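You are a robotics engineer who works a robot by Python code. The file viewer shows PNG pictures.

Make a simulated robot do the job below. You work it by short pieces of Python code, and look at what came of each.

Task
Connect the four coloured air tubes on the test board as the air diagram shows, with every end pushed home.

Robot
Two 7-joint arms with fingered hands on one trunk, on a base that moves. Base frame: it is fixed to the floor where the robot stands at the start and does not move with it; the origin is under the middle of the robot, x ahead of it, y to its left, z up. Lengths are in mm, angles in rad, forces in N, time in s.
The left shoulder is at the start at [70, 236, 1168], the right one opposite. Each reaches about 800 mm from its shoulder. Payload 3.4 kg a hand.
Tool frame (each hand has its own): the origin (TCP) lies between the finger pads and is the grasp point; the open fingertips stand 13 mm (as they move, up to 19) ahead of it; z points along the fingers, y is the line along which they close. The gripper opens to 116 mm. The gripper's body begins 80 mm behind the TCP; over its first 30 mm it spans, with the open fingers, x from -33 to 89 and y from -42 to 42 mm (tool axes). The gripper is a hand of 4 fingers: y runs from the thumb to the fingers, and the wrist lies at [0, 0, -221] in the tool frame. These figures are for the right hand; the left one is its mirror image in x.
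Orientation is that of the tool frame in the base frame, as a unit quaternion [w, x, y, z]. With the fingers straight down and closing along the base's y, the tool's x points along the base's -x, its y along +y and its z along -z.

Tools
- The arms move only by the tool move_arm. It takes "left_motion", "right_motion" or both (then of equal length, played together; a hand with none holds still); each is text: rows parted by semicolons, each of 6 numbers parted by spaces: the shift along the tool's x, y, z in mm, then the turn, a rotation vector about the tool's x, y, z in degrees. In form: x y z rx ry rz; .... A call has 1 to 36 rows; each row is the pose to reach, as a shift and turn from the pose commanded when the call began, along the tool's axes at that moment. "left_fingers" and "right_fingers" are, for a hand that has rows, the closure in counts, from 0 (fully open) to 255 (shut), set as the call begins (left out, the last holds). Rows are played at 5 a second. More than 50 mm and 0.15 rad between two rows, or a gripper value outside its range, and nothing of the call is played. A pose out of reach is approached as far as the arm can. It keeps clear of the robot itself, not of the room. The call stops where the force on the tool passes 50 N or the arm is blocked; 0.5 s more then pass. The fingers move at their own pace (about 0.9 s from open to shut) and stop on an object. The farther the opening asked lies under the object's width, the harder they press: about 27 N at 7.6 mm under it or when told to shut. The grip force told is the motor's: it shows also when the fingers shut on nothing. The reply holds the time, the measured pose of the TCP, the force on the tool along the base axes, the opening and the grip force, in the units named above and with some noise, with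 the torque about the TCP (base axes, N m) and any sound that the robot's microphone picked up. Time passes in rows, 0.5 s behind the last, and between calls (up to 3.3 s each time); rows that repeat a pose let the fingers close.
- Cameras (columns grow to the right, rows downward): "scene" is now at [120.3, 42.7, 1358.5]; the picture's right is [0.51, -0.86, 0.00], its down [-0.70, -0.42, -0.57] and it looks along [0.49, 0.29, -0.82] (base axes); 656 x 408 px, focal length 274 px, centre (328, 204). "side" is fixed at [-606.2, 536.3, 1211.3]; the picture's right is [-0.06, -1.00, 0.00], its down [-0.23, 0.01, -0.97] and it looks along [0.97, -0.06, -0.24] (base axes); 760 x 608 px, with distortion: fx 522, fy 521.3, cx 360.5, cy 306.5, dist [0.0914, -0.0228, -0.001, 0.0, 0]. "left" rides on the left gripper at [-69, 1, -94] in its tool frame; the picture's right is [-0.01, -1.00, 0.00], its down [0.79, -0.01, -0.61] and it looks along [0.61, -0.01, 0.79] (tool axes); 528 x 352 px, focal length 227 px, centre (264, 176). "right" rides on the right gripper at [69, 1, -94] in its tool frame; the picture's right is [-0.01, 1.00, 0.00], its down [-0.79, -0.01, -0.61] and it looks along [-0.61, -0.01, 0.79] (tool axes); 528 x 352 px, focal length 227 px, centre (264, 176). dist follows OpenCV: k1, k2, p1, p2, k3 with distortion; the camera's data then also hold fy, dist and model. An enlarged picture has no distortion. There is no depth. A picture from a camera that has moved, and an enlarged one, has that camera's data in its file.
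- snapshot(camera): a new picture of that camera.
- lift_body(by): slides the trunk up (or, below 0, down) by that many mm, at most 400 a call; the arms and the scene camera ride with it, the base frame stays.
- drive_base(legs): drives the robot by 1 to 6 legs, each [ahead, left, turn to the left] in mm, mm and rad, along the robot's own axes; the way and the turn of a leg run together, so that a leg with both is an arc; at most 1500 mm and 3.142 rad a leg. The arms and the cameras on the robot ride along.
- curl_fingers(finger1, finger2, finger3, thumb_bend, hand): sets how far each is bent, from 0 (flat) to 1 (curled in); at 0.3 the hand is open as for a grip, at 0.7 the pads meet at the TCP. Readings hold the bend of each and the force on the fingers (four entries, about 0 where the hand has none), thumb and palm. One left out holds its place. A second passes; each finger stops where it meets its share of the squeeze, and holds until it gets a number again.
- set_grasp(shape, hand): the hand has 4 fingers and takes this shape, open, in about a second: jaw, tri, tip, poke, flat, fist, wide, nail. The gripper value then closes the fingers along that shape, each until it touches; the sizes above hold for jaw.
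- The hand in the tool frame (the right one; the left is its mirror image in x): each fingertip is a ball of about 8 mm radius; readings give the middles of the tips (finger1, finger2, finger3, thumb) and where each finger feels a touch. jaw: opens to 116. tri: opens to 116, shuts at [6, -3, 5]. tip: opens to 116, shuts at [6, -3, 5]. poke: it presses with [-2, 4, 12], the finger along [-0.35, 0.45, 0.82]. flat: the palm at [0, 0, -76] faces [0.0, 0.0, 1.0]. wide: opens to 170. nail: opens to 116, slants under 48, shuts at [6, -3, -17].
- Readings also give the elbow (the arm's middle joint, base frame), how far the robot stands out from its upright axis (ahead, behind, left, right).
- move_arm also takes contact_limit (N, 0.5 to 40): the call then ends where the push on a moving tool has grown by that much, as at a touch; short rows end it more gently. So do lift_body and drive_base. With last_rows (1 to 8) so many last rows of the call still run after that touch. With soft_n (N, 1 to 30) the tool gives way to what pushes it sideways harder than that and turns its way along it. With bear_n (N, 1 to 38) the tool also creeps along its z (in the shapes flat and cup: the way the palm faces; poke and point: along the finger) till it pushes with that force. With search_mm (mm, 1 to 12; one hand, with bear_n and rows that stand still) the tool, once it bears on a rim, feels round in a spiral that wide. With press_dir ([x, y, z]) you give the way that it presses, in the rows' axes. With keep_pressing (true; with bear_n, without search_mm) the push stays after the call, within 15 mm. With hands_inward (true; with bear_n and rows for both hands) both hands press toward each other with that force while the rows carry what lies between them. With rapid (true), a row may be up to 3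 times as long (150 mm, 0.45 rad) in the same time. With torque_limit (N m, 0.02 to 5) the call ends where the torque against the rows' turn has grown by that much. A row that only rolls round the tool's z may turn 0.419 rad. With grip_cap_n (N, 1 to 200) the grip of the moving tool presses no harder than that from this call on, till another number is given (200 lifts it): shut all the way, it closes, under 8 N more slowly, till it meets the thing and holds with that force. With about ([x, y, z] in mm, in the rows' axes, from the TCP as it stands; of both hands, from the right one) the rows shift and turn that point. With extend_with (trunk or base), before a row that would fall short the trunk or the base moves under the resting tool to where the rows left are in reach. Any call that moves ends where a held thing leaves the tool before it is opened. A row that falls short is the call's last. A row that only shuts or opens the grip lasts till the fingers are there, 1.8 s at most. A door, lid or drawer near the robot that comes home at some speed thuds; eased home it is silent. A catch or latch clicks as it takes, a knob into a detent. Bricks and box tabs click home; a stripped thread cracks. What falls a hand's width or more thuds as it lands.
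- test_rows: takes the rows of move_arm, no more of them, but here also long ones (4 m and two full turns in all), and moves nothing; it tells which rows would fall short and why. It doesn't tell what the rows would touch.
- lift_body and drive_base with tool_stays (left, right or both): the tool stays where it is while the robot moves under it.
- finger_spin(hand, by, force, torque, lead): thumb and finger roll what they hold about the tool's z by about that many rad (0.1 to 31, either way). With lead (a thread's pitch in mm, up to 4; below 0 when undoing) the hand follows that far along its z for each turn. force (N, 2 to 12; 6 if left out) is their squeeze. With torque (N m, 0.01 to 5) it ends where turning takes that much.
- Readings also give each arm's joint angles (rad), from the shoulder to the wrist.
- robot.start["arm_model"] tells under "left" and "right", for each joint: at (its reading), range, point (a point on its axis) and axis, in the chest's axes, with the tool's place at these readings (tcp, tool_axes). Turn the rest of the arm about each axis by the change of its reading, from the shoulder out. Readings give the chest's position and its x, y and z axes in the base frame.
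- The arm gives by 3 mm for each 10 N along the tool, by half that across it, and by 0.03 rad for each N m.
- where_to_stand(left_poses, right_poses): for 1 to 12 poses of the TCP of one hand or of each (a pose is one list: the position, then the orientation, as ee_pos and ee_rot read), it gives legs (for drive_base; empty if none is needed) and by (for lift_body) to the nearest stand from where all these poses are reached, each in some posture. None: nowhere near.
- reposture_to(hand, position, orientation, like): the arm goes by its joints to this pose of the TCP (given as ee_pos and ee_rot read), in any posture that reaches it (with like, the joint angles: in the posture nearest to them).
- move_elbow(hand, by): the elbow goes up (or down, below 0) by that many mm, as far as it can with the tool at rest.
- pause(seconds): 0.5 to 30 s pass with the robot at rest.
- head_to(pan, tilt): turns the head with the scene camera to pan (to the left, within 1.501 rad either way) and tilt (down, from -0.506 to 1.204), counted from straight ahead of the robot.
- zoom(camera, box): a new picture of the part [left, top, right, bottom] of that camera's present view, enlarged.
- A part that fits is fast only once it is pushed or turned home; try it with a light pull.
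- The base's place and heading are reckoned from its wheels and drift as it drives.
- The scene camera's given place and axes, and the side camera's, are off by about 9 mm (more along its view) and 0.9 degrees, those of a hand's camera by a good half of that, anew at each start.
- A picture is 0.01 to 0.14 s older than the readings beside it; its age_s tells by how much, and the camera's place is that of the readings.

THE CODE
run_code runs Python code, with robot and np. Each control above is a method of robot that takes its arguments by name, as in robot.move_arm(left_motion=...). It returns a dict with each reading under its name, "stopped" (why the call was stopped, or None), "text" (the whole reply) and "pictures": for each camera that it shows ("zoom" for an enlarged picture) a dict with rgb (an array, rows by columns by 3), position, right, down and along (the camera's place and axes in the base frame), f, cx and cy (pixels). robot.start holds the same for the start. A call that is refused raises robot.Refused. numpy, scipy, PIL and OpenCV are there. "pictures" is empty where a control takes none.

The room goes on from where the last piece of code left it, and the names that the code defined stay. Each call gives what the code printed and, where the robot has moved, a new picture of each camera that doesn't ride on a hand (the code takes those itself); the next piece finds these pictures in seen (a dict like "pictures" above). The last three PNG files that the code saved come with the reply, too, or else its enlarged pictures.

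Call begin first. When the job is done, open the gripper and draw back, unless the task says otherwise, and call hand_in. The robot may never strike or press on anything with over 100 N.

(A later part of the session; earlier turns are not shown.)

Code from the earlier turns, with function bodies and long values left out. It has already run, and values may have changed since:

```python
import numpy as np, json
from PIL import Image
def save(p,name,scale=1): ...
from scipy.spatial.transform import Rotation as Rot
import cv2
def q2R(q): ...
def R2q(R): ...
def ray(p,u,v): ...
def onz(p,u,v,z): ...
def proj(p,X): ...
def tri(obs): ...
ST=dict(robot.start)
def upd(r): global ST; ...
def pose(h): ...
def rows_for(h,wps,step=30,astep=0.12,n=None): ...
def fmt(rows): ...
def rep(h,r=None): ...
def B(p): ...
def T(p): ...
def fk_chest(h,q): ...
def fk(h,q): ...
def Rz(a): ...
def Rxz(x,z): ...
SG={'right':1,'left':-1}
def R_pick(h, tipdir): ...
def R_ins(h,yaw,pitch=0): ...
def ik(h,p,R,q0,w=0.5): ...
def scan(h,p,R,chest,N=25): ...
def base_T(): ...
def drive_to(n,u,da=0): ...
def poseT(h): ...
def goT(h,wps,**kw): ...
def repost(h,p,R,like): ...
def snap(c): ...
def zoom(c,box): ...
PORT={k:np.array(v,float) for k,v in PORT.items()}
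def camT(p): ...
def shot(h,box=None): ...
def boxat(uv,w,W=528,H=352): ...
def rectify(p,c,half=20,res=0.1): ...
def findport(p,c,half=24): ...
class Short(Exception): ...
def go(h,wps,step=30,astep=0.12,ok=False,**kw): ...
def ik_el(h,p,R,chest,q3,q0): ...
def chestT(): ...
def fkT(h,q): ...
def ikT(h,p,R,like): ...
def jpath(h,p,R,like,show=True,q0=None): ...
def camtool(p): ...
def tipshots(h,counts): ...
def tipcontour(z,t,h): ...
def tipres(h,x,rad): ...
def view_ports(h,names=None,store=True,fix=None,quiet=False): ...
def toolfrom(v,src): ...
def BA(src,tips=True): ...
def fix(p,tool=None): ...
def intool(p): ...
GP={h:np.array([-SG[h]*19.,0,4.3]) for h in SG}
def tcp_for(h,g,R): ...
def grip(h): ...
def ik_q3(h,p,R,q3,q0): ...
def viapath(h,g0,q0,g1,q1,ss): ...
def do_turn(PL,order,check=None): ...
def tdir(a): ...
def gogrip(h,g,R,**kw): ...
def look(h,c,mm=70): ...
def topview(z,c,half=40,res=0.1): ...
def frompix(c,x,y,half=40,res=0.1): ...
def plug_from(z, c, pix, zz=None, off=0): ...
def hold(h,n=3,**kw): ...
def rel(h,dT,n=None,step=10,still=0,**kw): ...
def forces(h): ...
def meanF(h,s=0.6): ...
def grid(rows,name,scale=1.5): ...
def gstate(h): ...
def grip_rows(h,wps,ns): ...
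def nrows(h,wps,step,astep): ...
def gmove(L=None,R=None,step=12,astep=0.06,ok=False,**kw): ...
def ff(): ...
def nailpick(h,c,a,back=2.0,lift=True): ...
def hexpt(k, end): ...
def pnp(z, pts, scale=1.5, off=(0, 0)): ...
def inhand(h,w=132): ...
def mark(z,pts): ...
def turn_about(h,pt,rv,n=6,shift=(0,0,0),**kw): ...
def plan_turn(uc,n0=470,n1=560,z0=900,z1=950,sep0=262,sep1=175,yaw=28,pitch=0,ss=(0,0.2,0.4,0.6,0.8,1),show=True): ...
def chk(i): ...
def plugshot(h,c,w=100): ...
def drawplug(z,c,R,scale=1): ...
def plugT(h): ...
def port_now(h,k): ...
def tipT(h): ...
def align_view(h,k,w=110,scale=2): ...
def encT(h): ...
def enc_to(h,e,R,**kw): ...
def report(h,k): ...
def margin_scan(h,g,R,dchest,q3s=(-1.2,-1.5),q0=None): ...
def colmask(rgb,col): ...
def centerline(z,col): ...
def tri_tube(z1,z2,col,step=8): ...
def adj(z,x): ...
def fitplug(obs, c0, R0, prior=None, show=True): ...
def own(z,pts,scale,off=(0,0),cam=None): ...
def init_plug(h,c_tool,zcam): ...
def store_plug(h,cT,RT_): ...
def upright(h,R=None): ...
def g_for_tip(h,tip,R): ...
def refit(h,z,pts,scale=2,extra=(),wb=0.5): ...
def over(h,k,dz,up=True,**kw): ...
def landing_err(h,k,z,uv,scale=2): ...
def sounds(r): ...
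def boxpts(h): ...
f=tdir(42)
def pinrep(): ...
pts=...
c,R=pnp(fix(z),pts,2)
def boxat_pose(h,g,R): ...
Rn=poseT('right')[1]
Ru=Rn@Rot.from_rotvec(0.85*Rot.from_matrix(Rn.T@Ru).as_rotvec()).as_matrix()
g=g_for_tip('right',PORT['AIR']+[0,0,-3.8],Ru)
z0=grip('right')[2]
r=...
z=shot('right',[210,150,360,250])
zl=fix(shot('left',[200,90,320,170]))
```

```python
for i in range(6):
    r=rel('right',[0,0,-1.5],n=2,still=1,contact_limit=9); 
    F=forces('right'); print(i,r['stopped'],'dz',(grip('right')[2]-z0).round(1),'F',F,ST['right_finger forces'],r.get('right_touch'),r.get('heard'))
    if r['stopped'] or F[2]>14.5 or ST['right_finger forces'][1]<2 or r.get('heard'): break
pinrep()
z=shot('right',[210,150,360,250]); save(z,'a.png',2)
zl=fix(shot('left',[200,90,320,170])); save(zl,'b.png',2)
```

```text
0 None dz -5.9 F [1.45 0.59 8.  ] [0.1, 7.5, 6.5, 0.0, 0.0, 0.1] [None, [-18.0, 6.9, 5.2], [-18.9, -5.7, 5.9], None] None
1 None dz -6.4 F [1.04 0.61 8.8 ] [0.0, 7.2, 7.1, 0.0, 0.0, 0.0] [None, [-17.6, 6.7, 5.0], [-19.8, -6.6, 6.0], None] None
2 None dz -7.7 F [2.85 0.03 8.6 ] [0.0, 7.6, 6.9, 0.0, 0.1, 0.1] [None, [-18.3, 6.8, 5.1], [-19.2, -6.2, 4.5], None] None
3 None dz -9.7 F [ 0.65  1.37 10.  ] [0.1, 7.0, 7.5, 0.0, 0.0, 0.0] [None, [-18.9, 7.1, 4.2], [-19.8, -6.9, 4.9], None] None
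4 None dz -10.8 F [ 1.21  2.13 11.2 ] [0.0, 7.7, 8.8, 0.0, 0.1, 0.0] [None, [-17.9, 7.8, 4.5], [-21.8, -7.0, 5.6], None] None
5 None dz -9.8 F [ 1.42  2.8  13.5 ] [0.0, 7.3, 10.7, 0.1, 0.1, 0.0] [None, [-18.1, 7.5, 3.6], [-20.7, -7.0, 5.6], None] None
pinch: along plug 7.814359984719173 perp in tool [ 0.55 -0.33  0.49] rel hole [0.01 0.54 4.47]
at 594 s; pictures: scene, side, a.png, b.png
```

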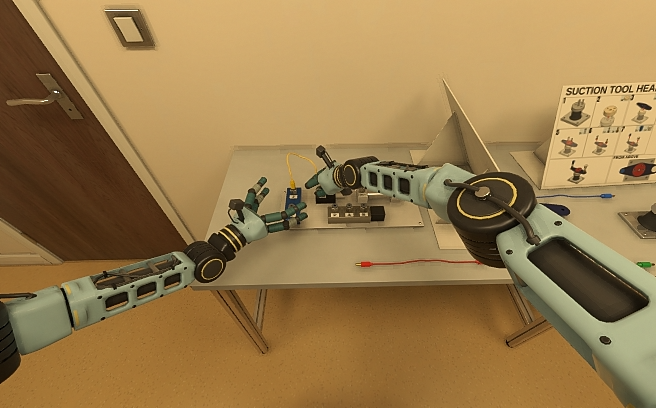

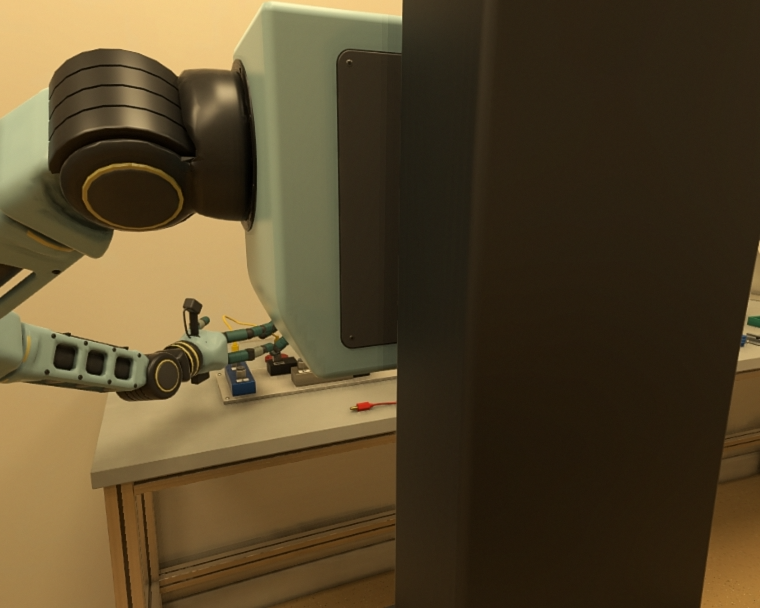

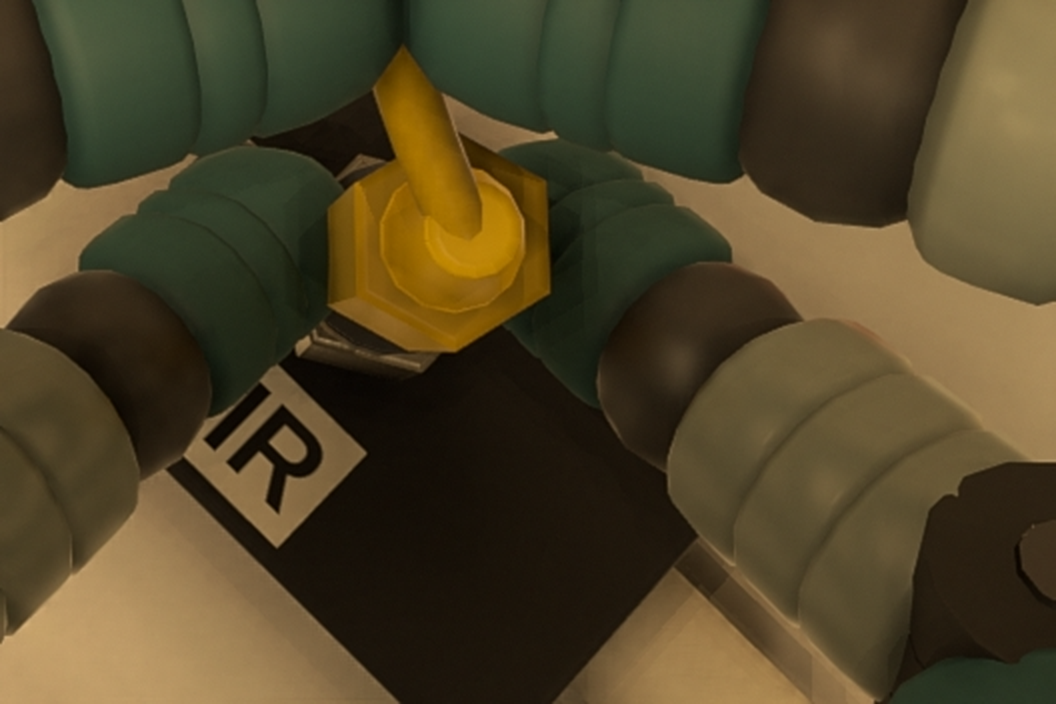

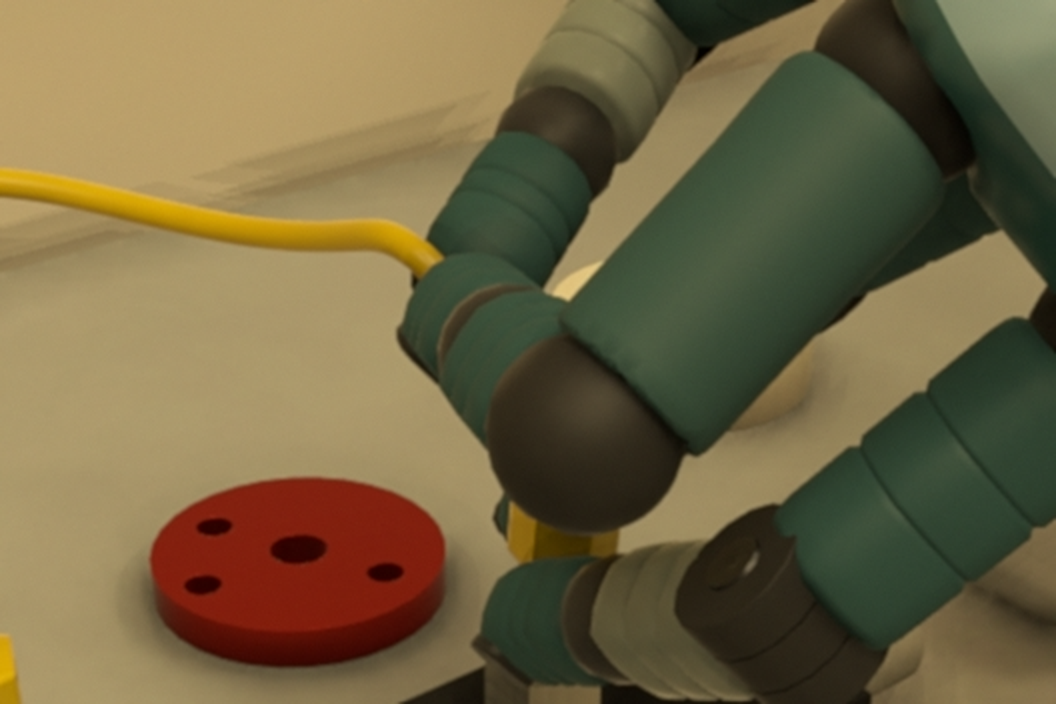

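```python
r=rel('right',[0,0,4.5],n=3,still=1); print(forces('right'))
r=upd(robot.curl_fingers(hand='right',finger2=0.45,finger3=0.45)); gstate('right')
z=shot('right',[210,150,360,250]); save(z,'a.png',2)
zl=fix(shot('left',[210,115,330,195])); save(zl,'b.png',2)
```

```text
[0.4  3.55 5.1 ]
right w 0.1 gf 0.0 [0.0, 0.0, 0.1, 0.0, 0.1, 0.1] [[19.4, 7.8, -17.8], [-18.2, 43.4, 5.3], [-19.5, -43.9, 4.9], [19.0, -6.7, -17.8]] F [0.99 2.1  1.  ] grip [637.35 505.92 894.7 ]
at 596 s; pictures: scene, side, a.png, b.png
```

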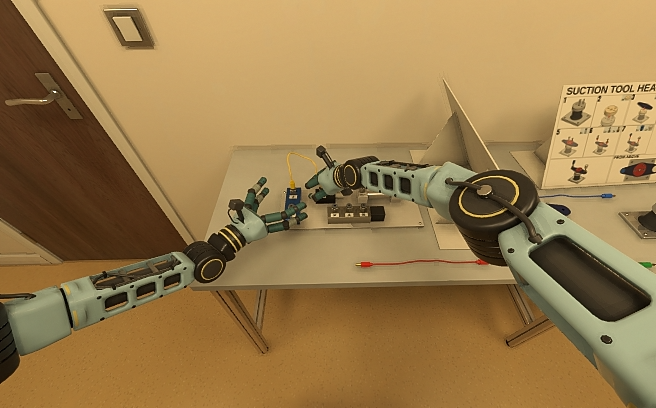

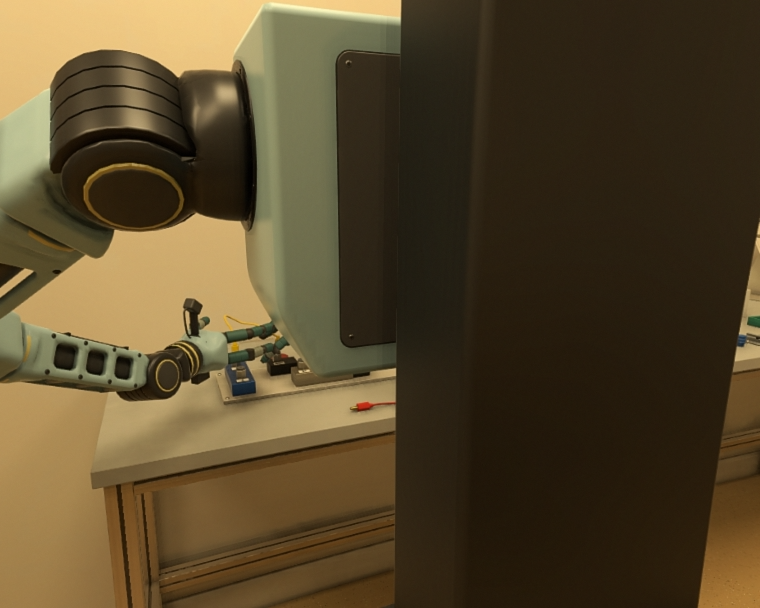

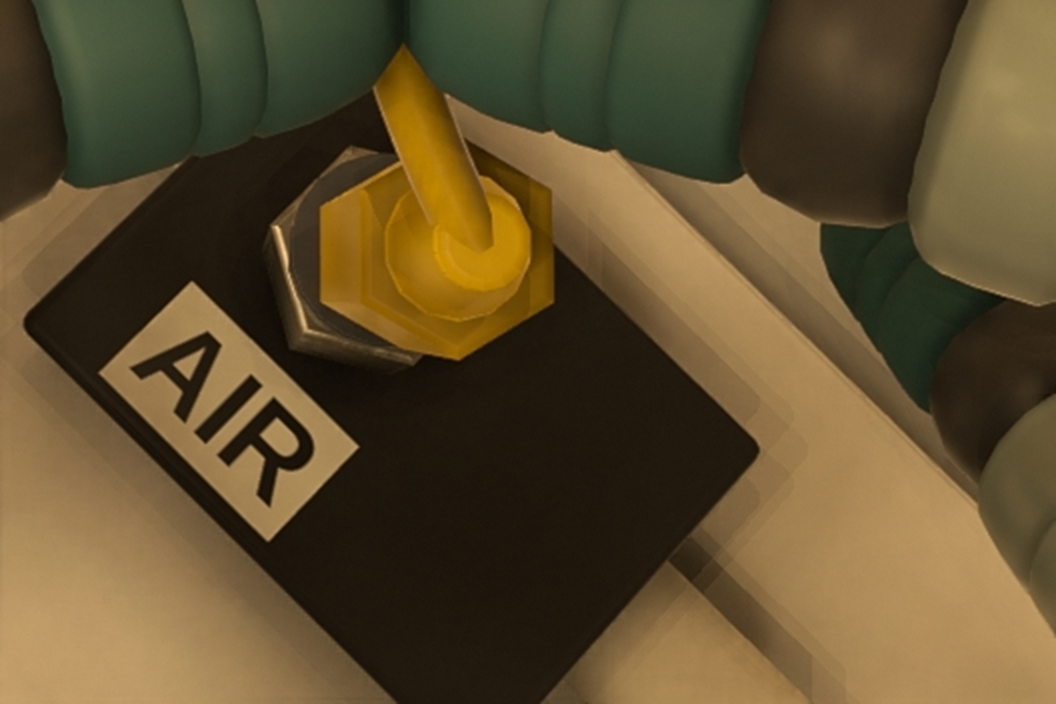

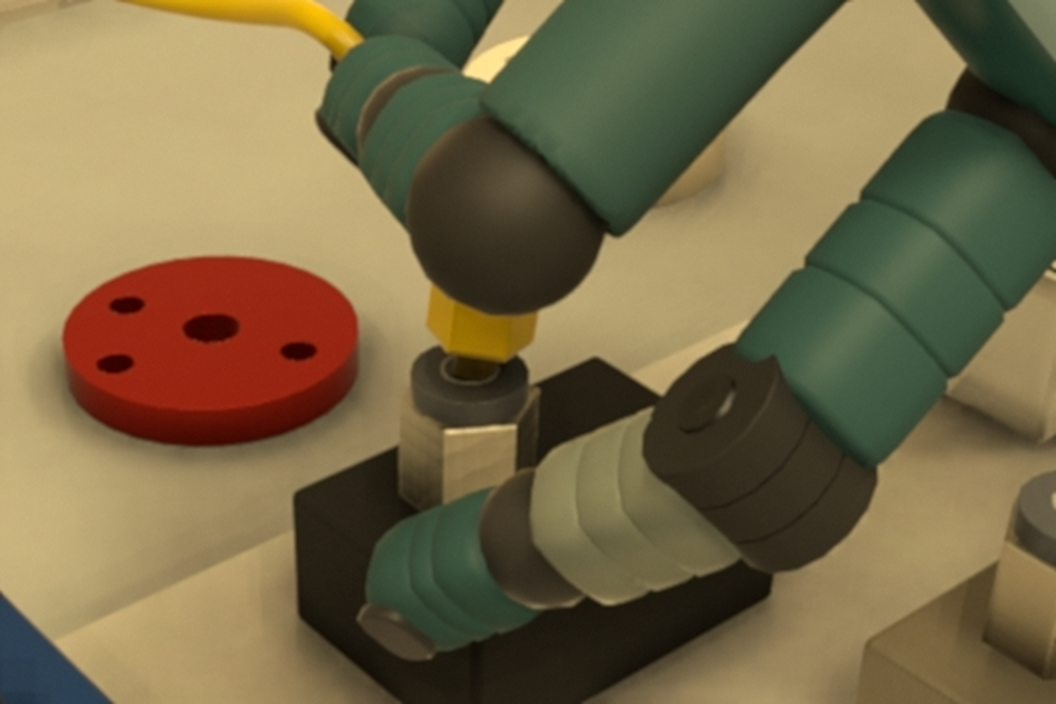

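```python
ims=[]
for i in range(4):
    r=rel('right',[0,0,2.0]-0.8*f,n=2,still=2,contact_limit=3); print(r['stopped'],grip('right')-PORT['AIR'],T(ST['right_mean force']))
    ims.append(shot('left',[235,135,295,175]))
    if T(ST['right_mean force'])[2]<-0.8: break
while len(ims)<4: ims.append(ims[-1])
grid([ims[:2],ims[2:]],'a.png',1)
```

```text
None [ 5.29 11.85 44.2 ] [0.34 0.89 0.79]
None [ 4.86 10.9  46.5 ] [0.31 0.79 0.79]
None [ 3.59 11.63 46.9 ] [-0.28  0.73  0.39]
None [ 2.04  8.97 49.5 ] [-0.62  0.29  0.43]
at 601 s; pictures: scene, side, a.png
```

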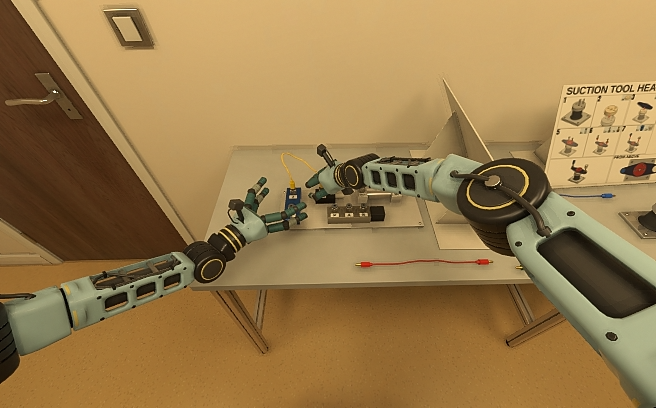

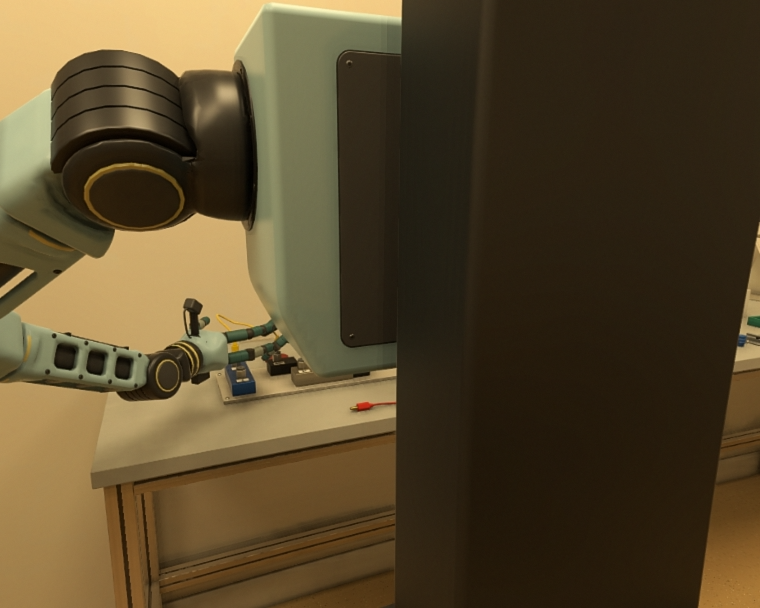

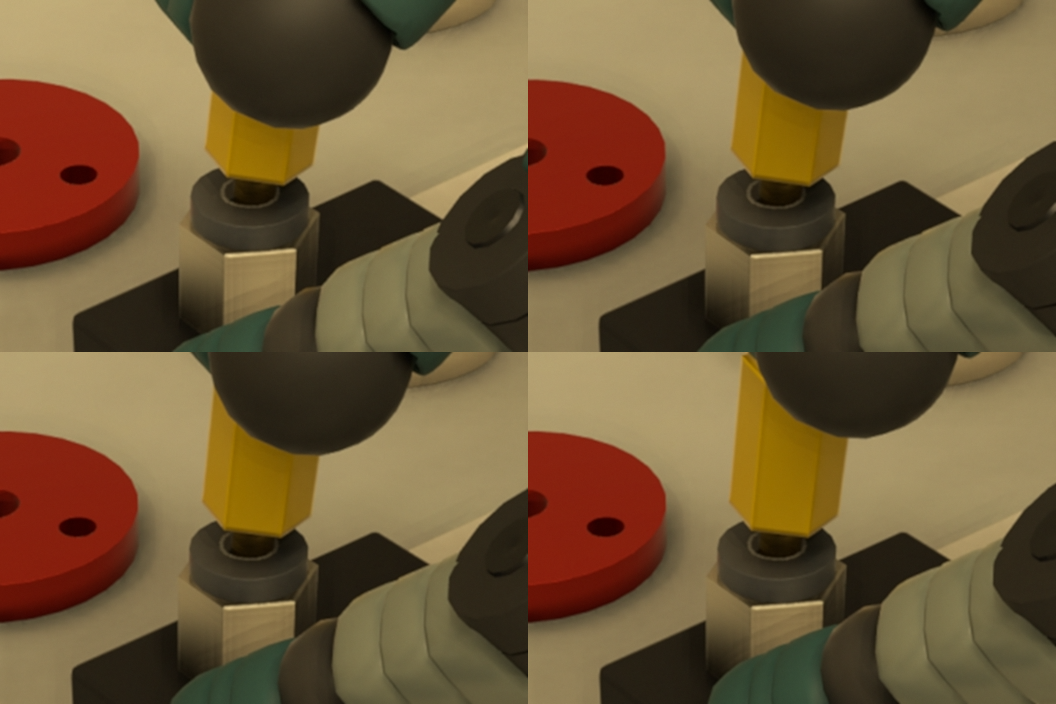

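```python
r=gmove(R=[(PORT['AIR']+[0,0,53],R_ins('right',42,20))],step=3,astep=0.035,ok=True); print(r['stopped'],meanF('right'),grip('right')-PORT['AIR'],ST['right_joint angles'])
ims=[shot('left',[225,110,315,170])]
for i in range(3):
    r=rel('right',[0,0,1.2],n=2,still=2,contact_limit=3); print(r['stopped'],grip('right')-PORT['AIR'],T(ST['right_mean force']))
    ims.append(shot('left',[225,110,315,170]))
    if T(ST['right_mean force'])[2]<-0.7: break
while len(ims)<4: ims.append(ims[-1])
grid([ims[:2],ims[2:]],'a.png',1)
```

```text
None [0.12 0.61 0.87] [ 0.41  0.21 53.23] [0.878, 0.112, -1.077, 0.712, 2.094, -0.197, 0.255]
None [ 0.3  -0.01 53.62] [0.11 0.1  0.02]
None [ 0.73  1.64 54.72] [0.57 0.27 0.29]
None [ 0.62  2.13 55.9 ] [-0.04 -0.16 -1.96]
at 608 s; pictures: scene, side, a.png
```

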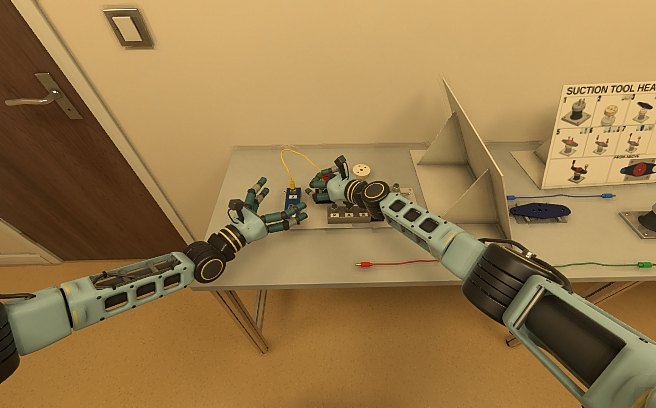

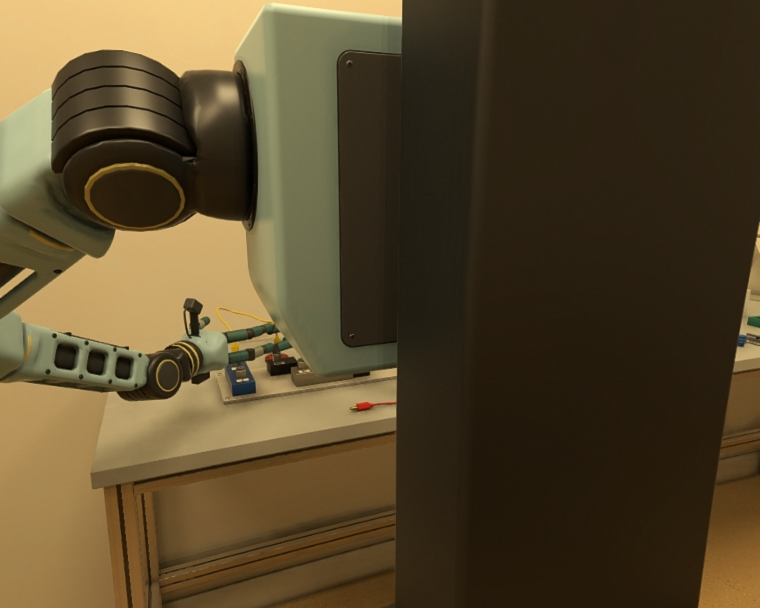

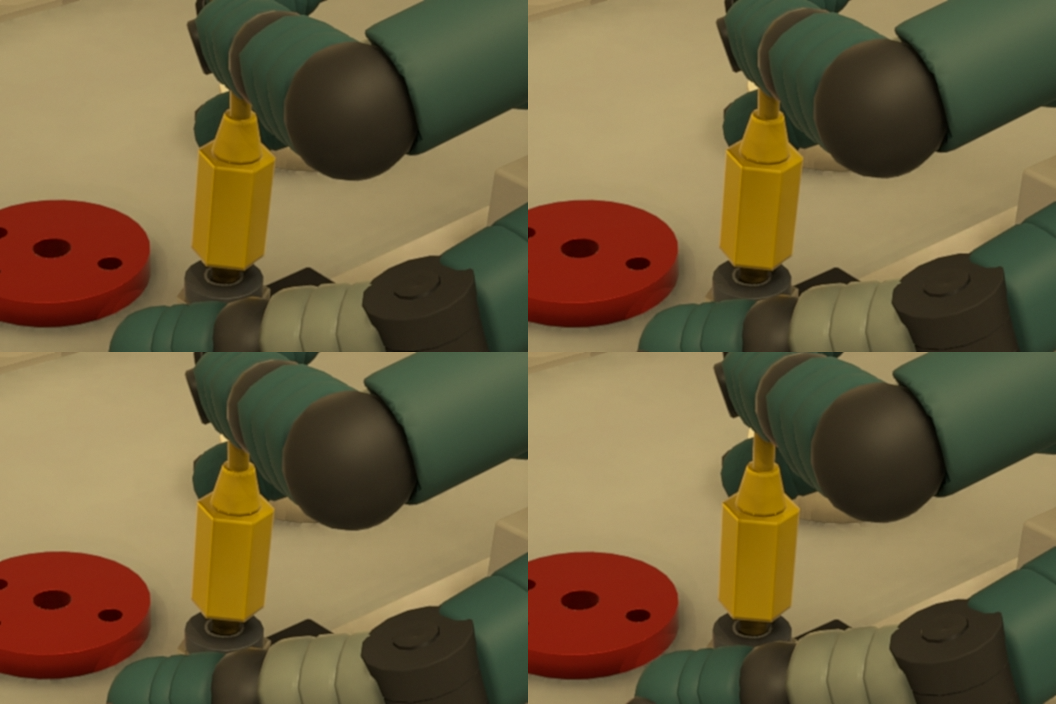

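```python
r=rel('right',[0,0,-1.5],n=2,still=1)
r=upd(robot.set_grasp(shape='nail',hand='right')); gstate('right')
GP['right']=np.array([-19.,0,-13])
save(shot('left',[170,70,350,190]),'a.png',2); save(shot('right'),'b.png',2)
```

```text
right w 114.5 gf 0.0 [0.1, 0.1, 0.0, 0.0, 0.0, 0.0] [[19.1, 63.9, 6.5], [-19.0, 65.7, 5.0], [-19.1, -66.4, 5.9], [20.1, -63.8, 5.5]] F [0.09 0.6  0.  ] grip [633.47 496.19 908.11]
at 611 s; pictures: scene, side, a.png, b.png
```

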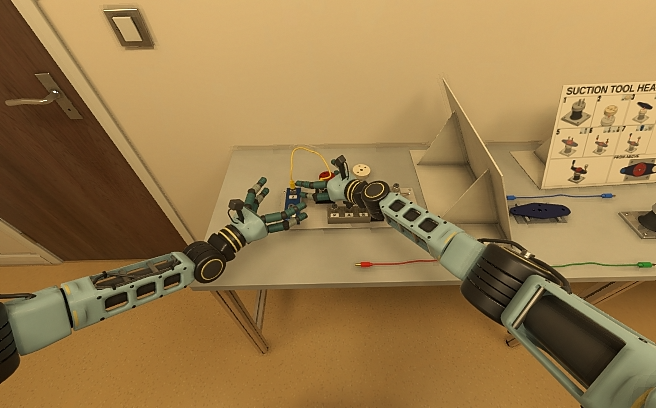

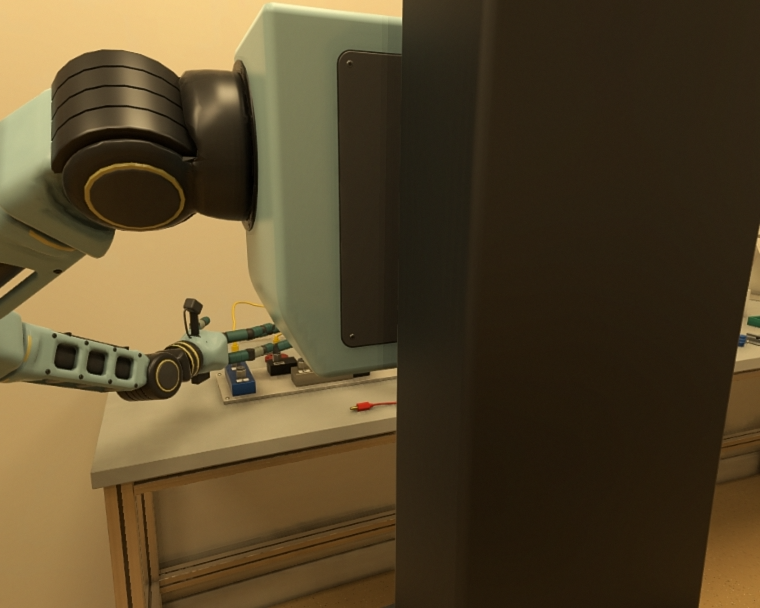

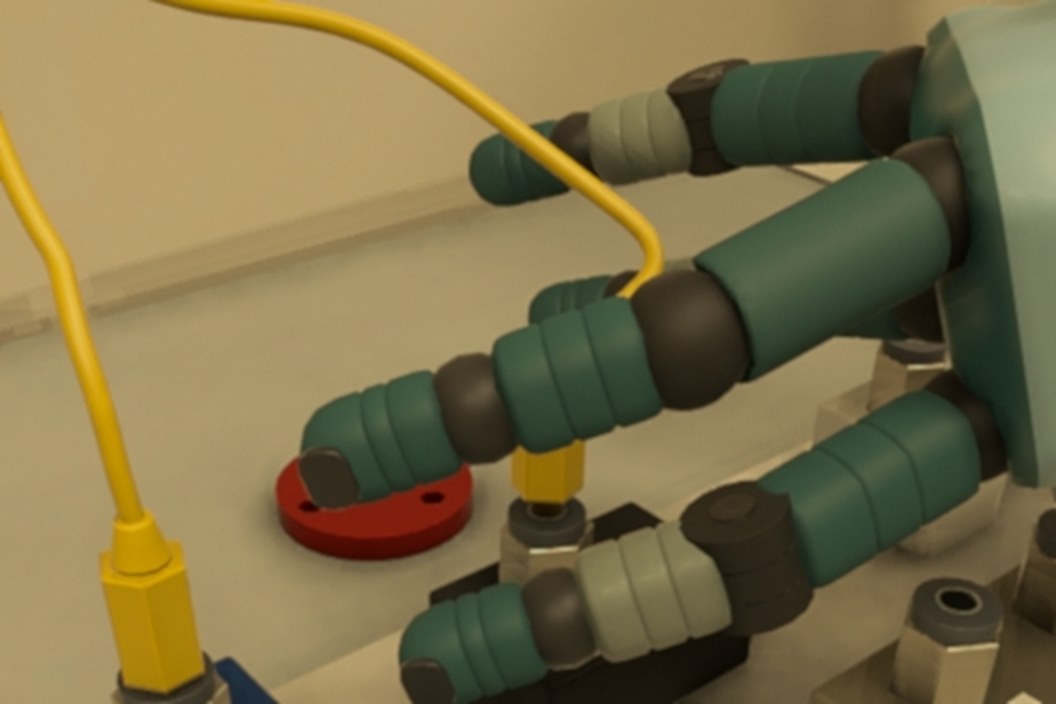

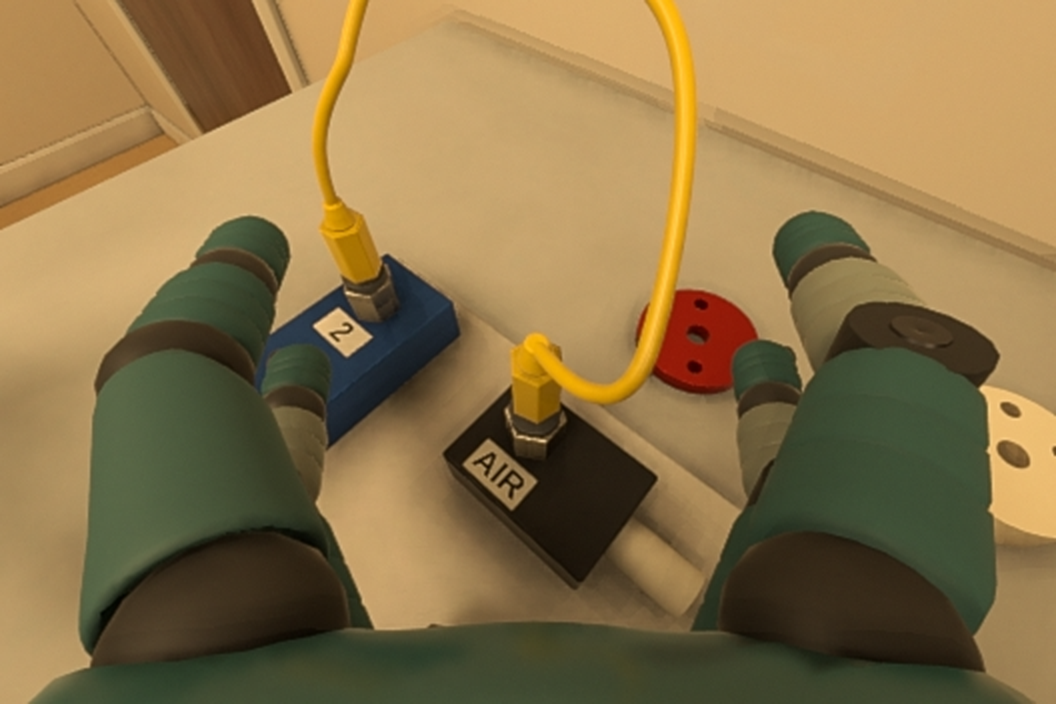

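```python
r=gmove(R=[(PORT['AIR']+[0,0,42],R_ins('right',42,15))],step=5,astep=0.035); print(ST['right_joint angles'])
r=hold('right',3,right_fingers=170)
z=shot('right',[215,160,335,240]); zf=fix(z)
Image.fromarray(mark(z,[GP['right']])).resize((1056,704),Image.LANCZOS).save('a.png')
zl=fix(shot('left',[205,95,325,175])); im=zl['rgb'].copy(); u,v=proj(zl,grip('right')); cv2.drawMarker(im,(int(u),int(v)),(255,0,255),cv2.MARKER_CROSS,8,1); Image.fromarray(im).resize((1056,704),Image.LANCZOS).save('b.png')
gstate('right')
```

```text
[0.838, 0.087, -0.927, 0.733, 2.101, -0.218, 0.112]
right w 38.1 gf 0.0 [0.1, 0.0, 0.0, 0.0, 0.0, 0.0] [[19.5, 26.1, -16.0], [-18.7, 25.7, -15.7], [-18.5, -25.9, -16.2], [19.7, -25.2, -15.9]] F [ 0.16 -0.16 -0.7 ] grip [630.67 491.7  893.65]
at 615 s; pictures: scene, side, a.png, b.png
```

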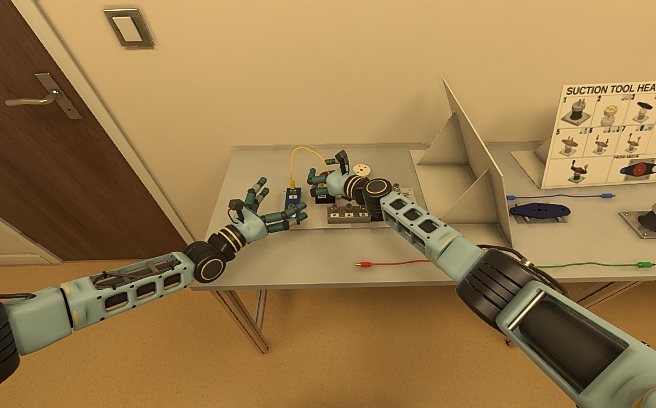

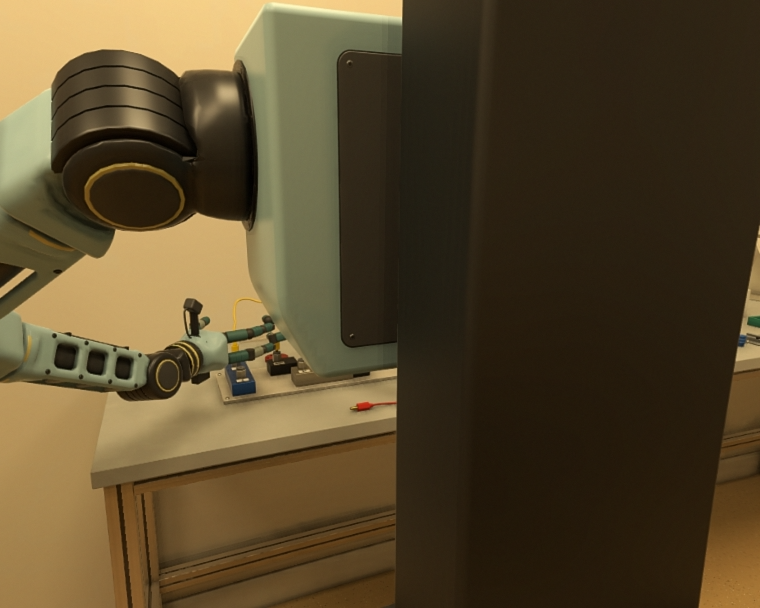

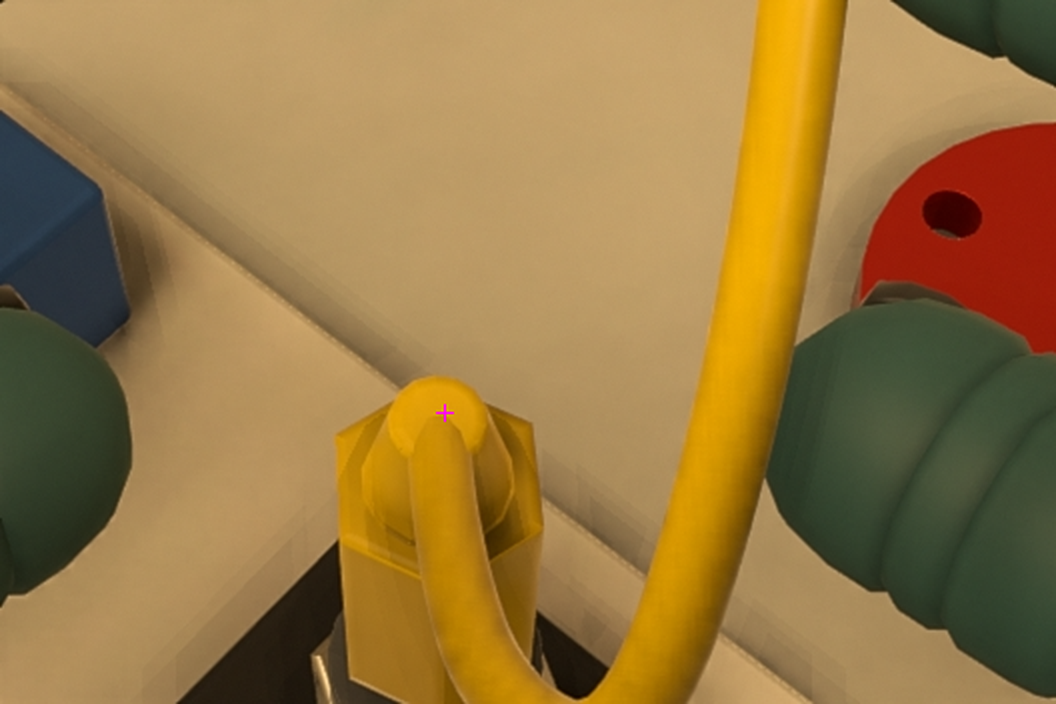

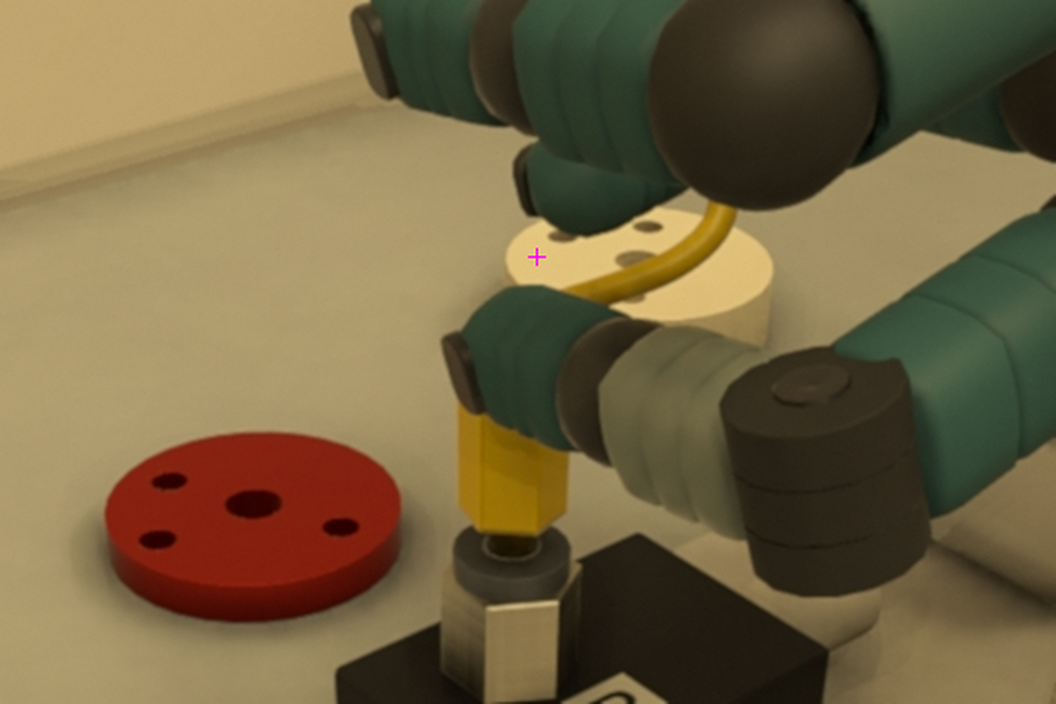

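```python
bt=onz(zf,438/2,420/2,PORT['AIR'][2]+36); print('boot top',bt-PORT['AIR'])
GP['right']=np.array([-19,0.5,-17.0])
tg=np.r_[(bt[:2]+PORT['AIR'][:2])/2,bt[2]+11]
gmove(R=[(tg,poseT('right')[1])],step=3)
r=hold('right',6,right_fingers=255,grip_cap_n=200); gstate('right'); print(grip('right')-PORT['AIR'])
z=shot('right',[195,150,345,250]); save(z,'a.png',2)
zl=fix(shot('left',[205,95,325,175])); im=zl['rgb'].copy(); u,v=proj(zl,grip('right')); cv2.drawMarker(im,(int(u),int(v)),(255,0,255),cv2.MARKER_CROSS,8,1); Image.fromarray(im).resize((1056,704),Image.LANCZOS).save('b.png')
```

```text
boot top [ 0.05 -0.25 36.  ]
right w 0.0 gf 26.8 [0.1, 0.1, 0.0, 0.0, 0.1, 0.0] [[19.3, 6.3, -16.3], [-19.4, 5.7, -15.8], [-19.3, -4.1, -16.9], [18.5, -3.6, -17.4]] F [-0.37 -0.51  0.  ] grip [631.16 494.29 900.6 ]
[-1.05  0.39 48.2 ]
at 619 s; pictures: scene, side, a.png, b.png
```

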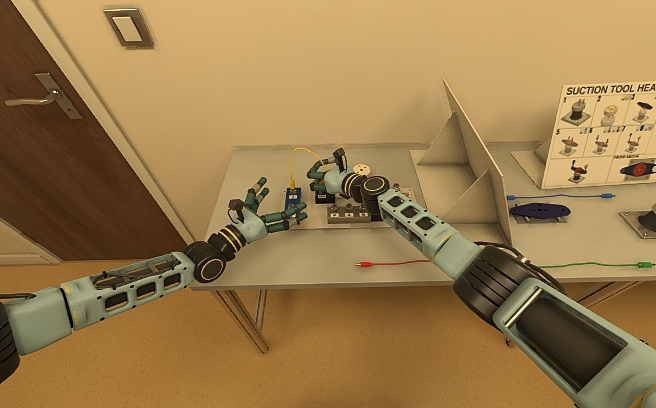

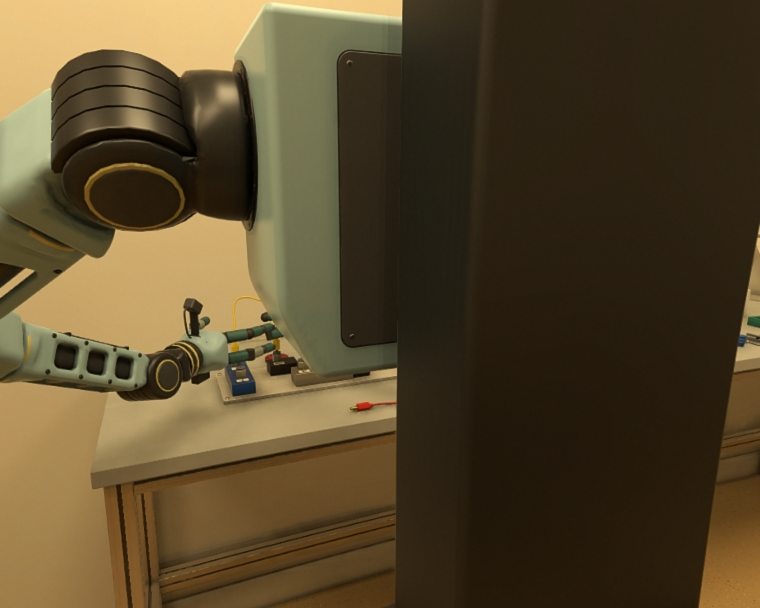

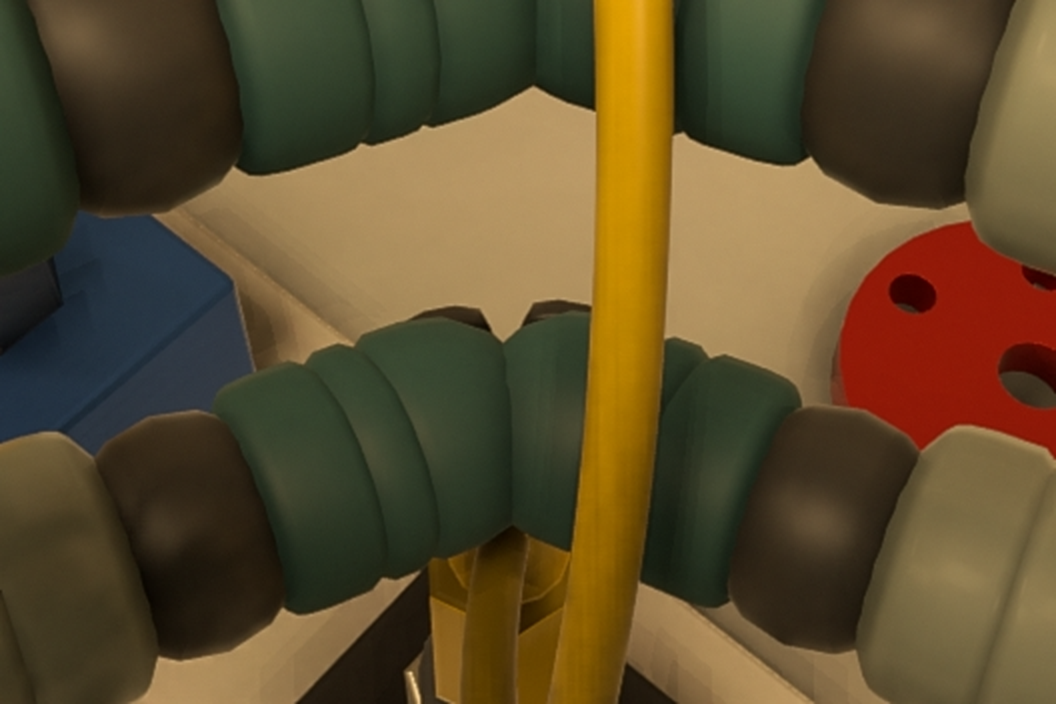

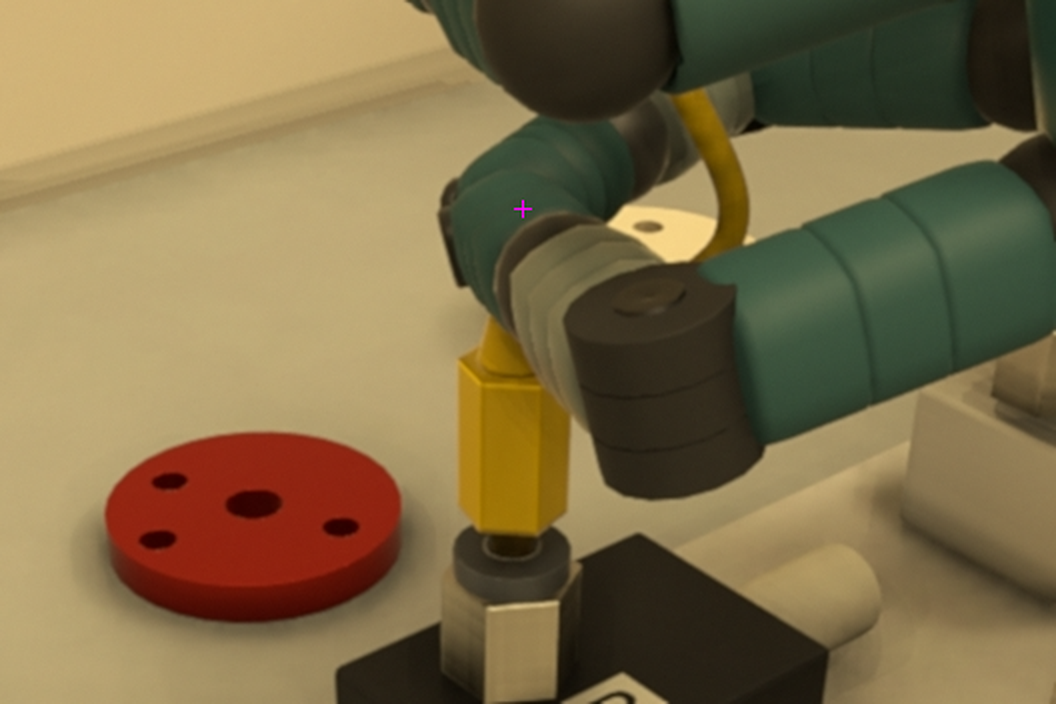

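```python
def push(h,k,n=14,step=1.5,Fmax=15.5):
    heard=None
    for i in range(n):
        r=rel(h,[0,0,-step],n=2,still=2,contact_limit=9); F=T(ST[h+'_mean force']); 
        print(i,r['stopped'],(grip(h)-PORT[k]).round(1),'F',F,r.get('heard'))
        heard=heard or r.get('heard')
        if r['stopped'] or F[2]>(Fmax if heard else Fmax+4) or np.hypot(*F[:2])>7: break
    return heard
r=rel('right',[0.8,0,-3],n=3,contact_limit=2)
push('right','AIR')
zl=fix(shot('left',[205,95,325,175])); save(zl,'b.png',2); gstate('right')
```

```text
0 None [ 0.8 -0.2 44.6] F [ 0.05 -0.33 -0.43] None
1 None [ 1.5  1.4 41.6] F [0.58 0.08 1.9 ] None
2 None [ 1.8 -0.4 42.7] F [-0.15  0.39  3.79] None
3 None [ 1.2  1.5 41.3] F [-0.06  0.07  6.33] None
4 None [ 0.8  0.2 39.8] F [ 0.12 -0.05  8.08] None
5 None [ 2.   1.8 39.9] F [-0.25 -0.16 10.35] None
6 None [ 2.5  2.1 37.1] F [-0.05  0.39 10.35] None
7 None [ 2.7  2.5 36.5] F [-0.38  0.13  8.95] snap
8 None [ 1.8  2.8 35.1] F [0.45 0.34 9.6 ] None
9 None [ 1.9  2.6 34.8] F [-0.25 -0.09 12.07] None
10 None [ 1.7  2.3 33.5] F [-0.21 -1.44 17.67] None
right w 0.0 gf 27.0 [0.0, 0.0, 0.1, 0.1, 0.0, 0.1] [[19.3, 6.3, -16.3], [-19.1, 5.1, -16.8], [-19.1, -3.8, -17.5], [18.5, -3.6, -17.4]] F [-0.68 -1.46 17.9 ] grip [633.9  496.2  885.94]
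at 633 s; pictures: scene, side, b.png
```

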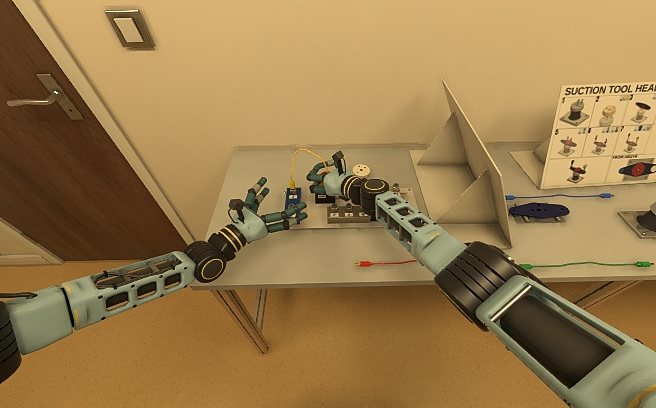

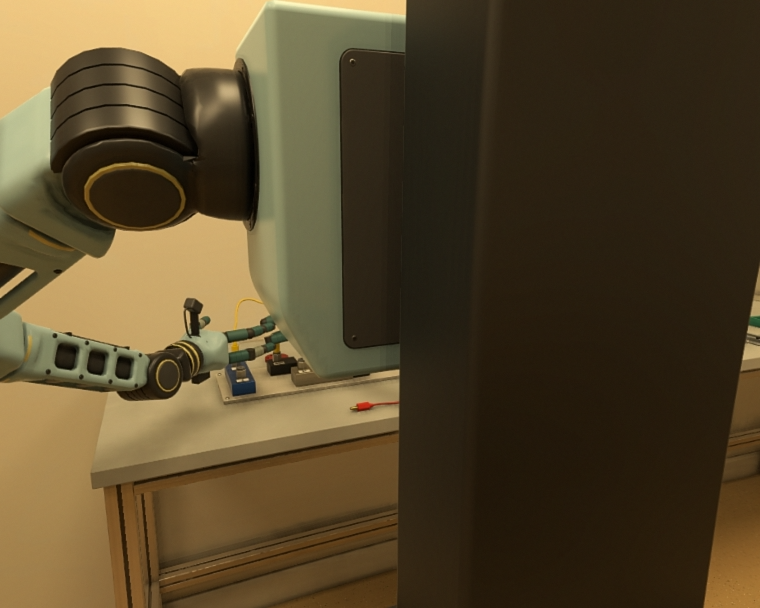

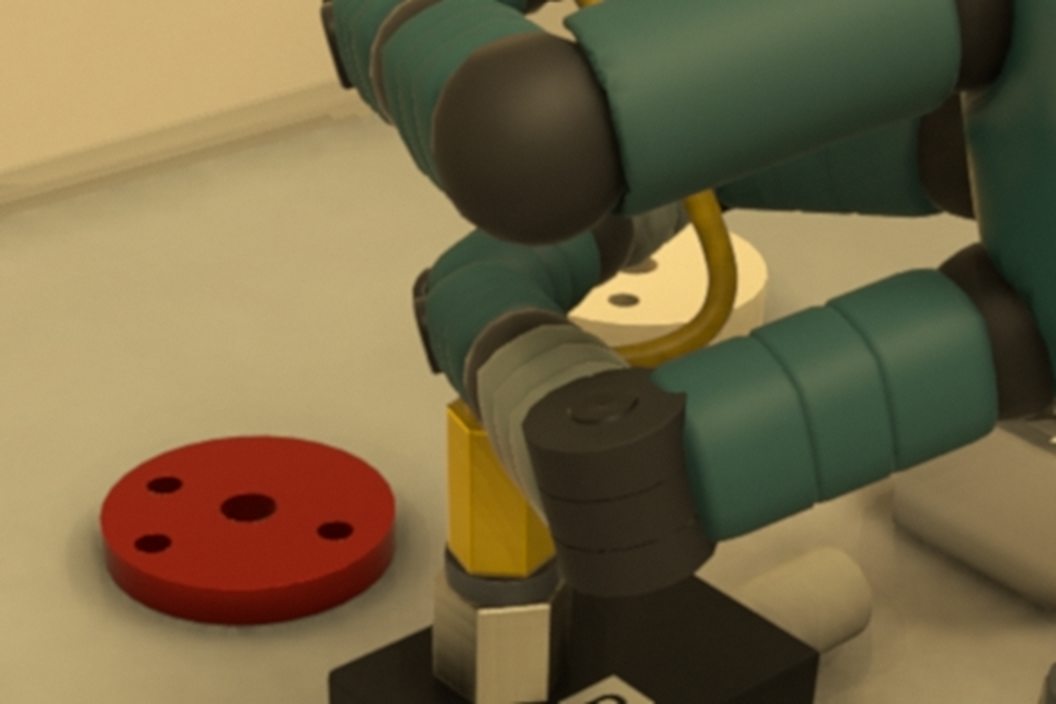

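```python
r=rel('right',[0,0,18],n=6,still=1); print(forces('right'))
r=hold('right',4,right_fingers=130)
z1=fix(shot('right')); zl=fix(shot('left',[150,40,390,200])); save(z1,'a.png',2); save(zl,'b.png',2)
```

```text
[0.88 0.45 1.2 ]
at 638 s; pictures: scene, side, a.png, b.png
```

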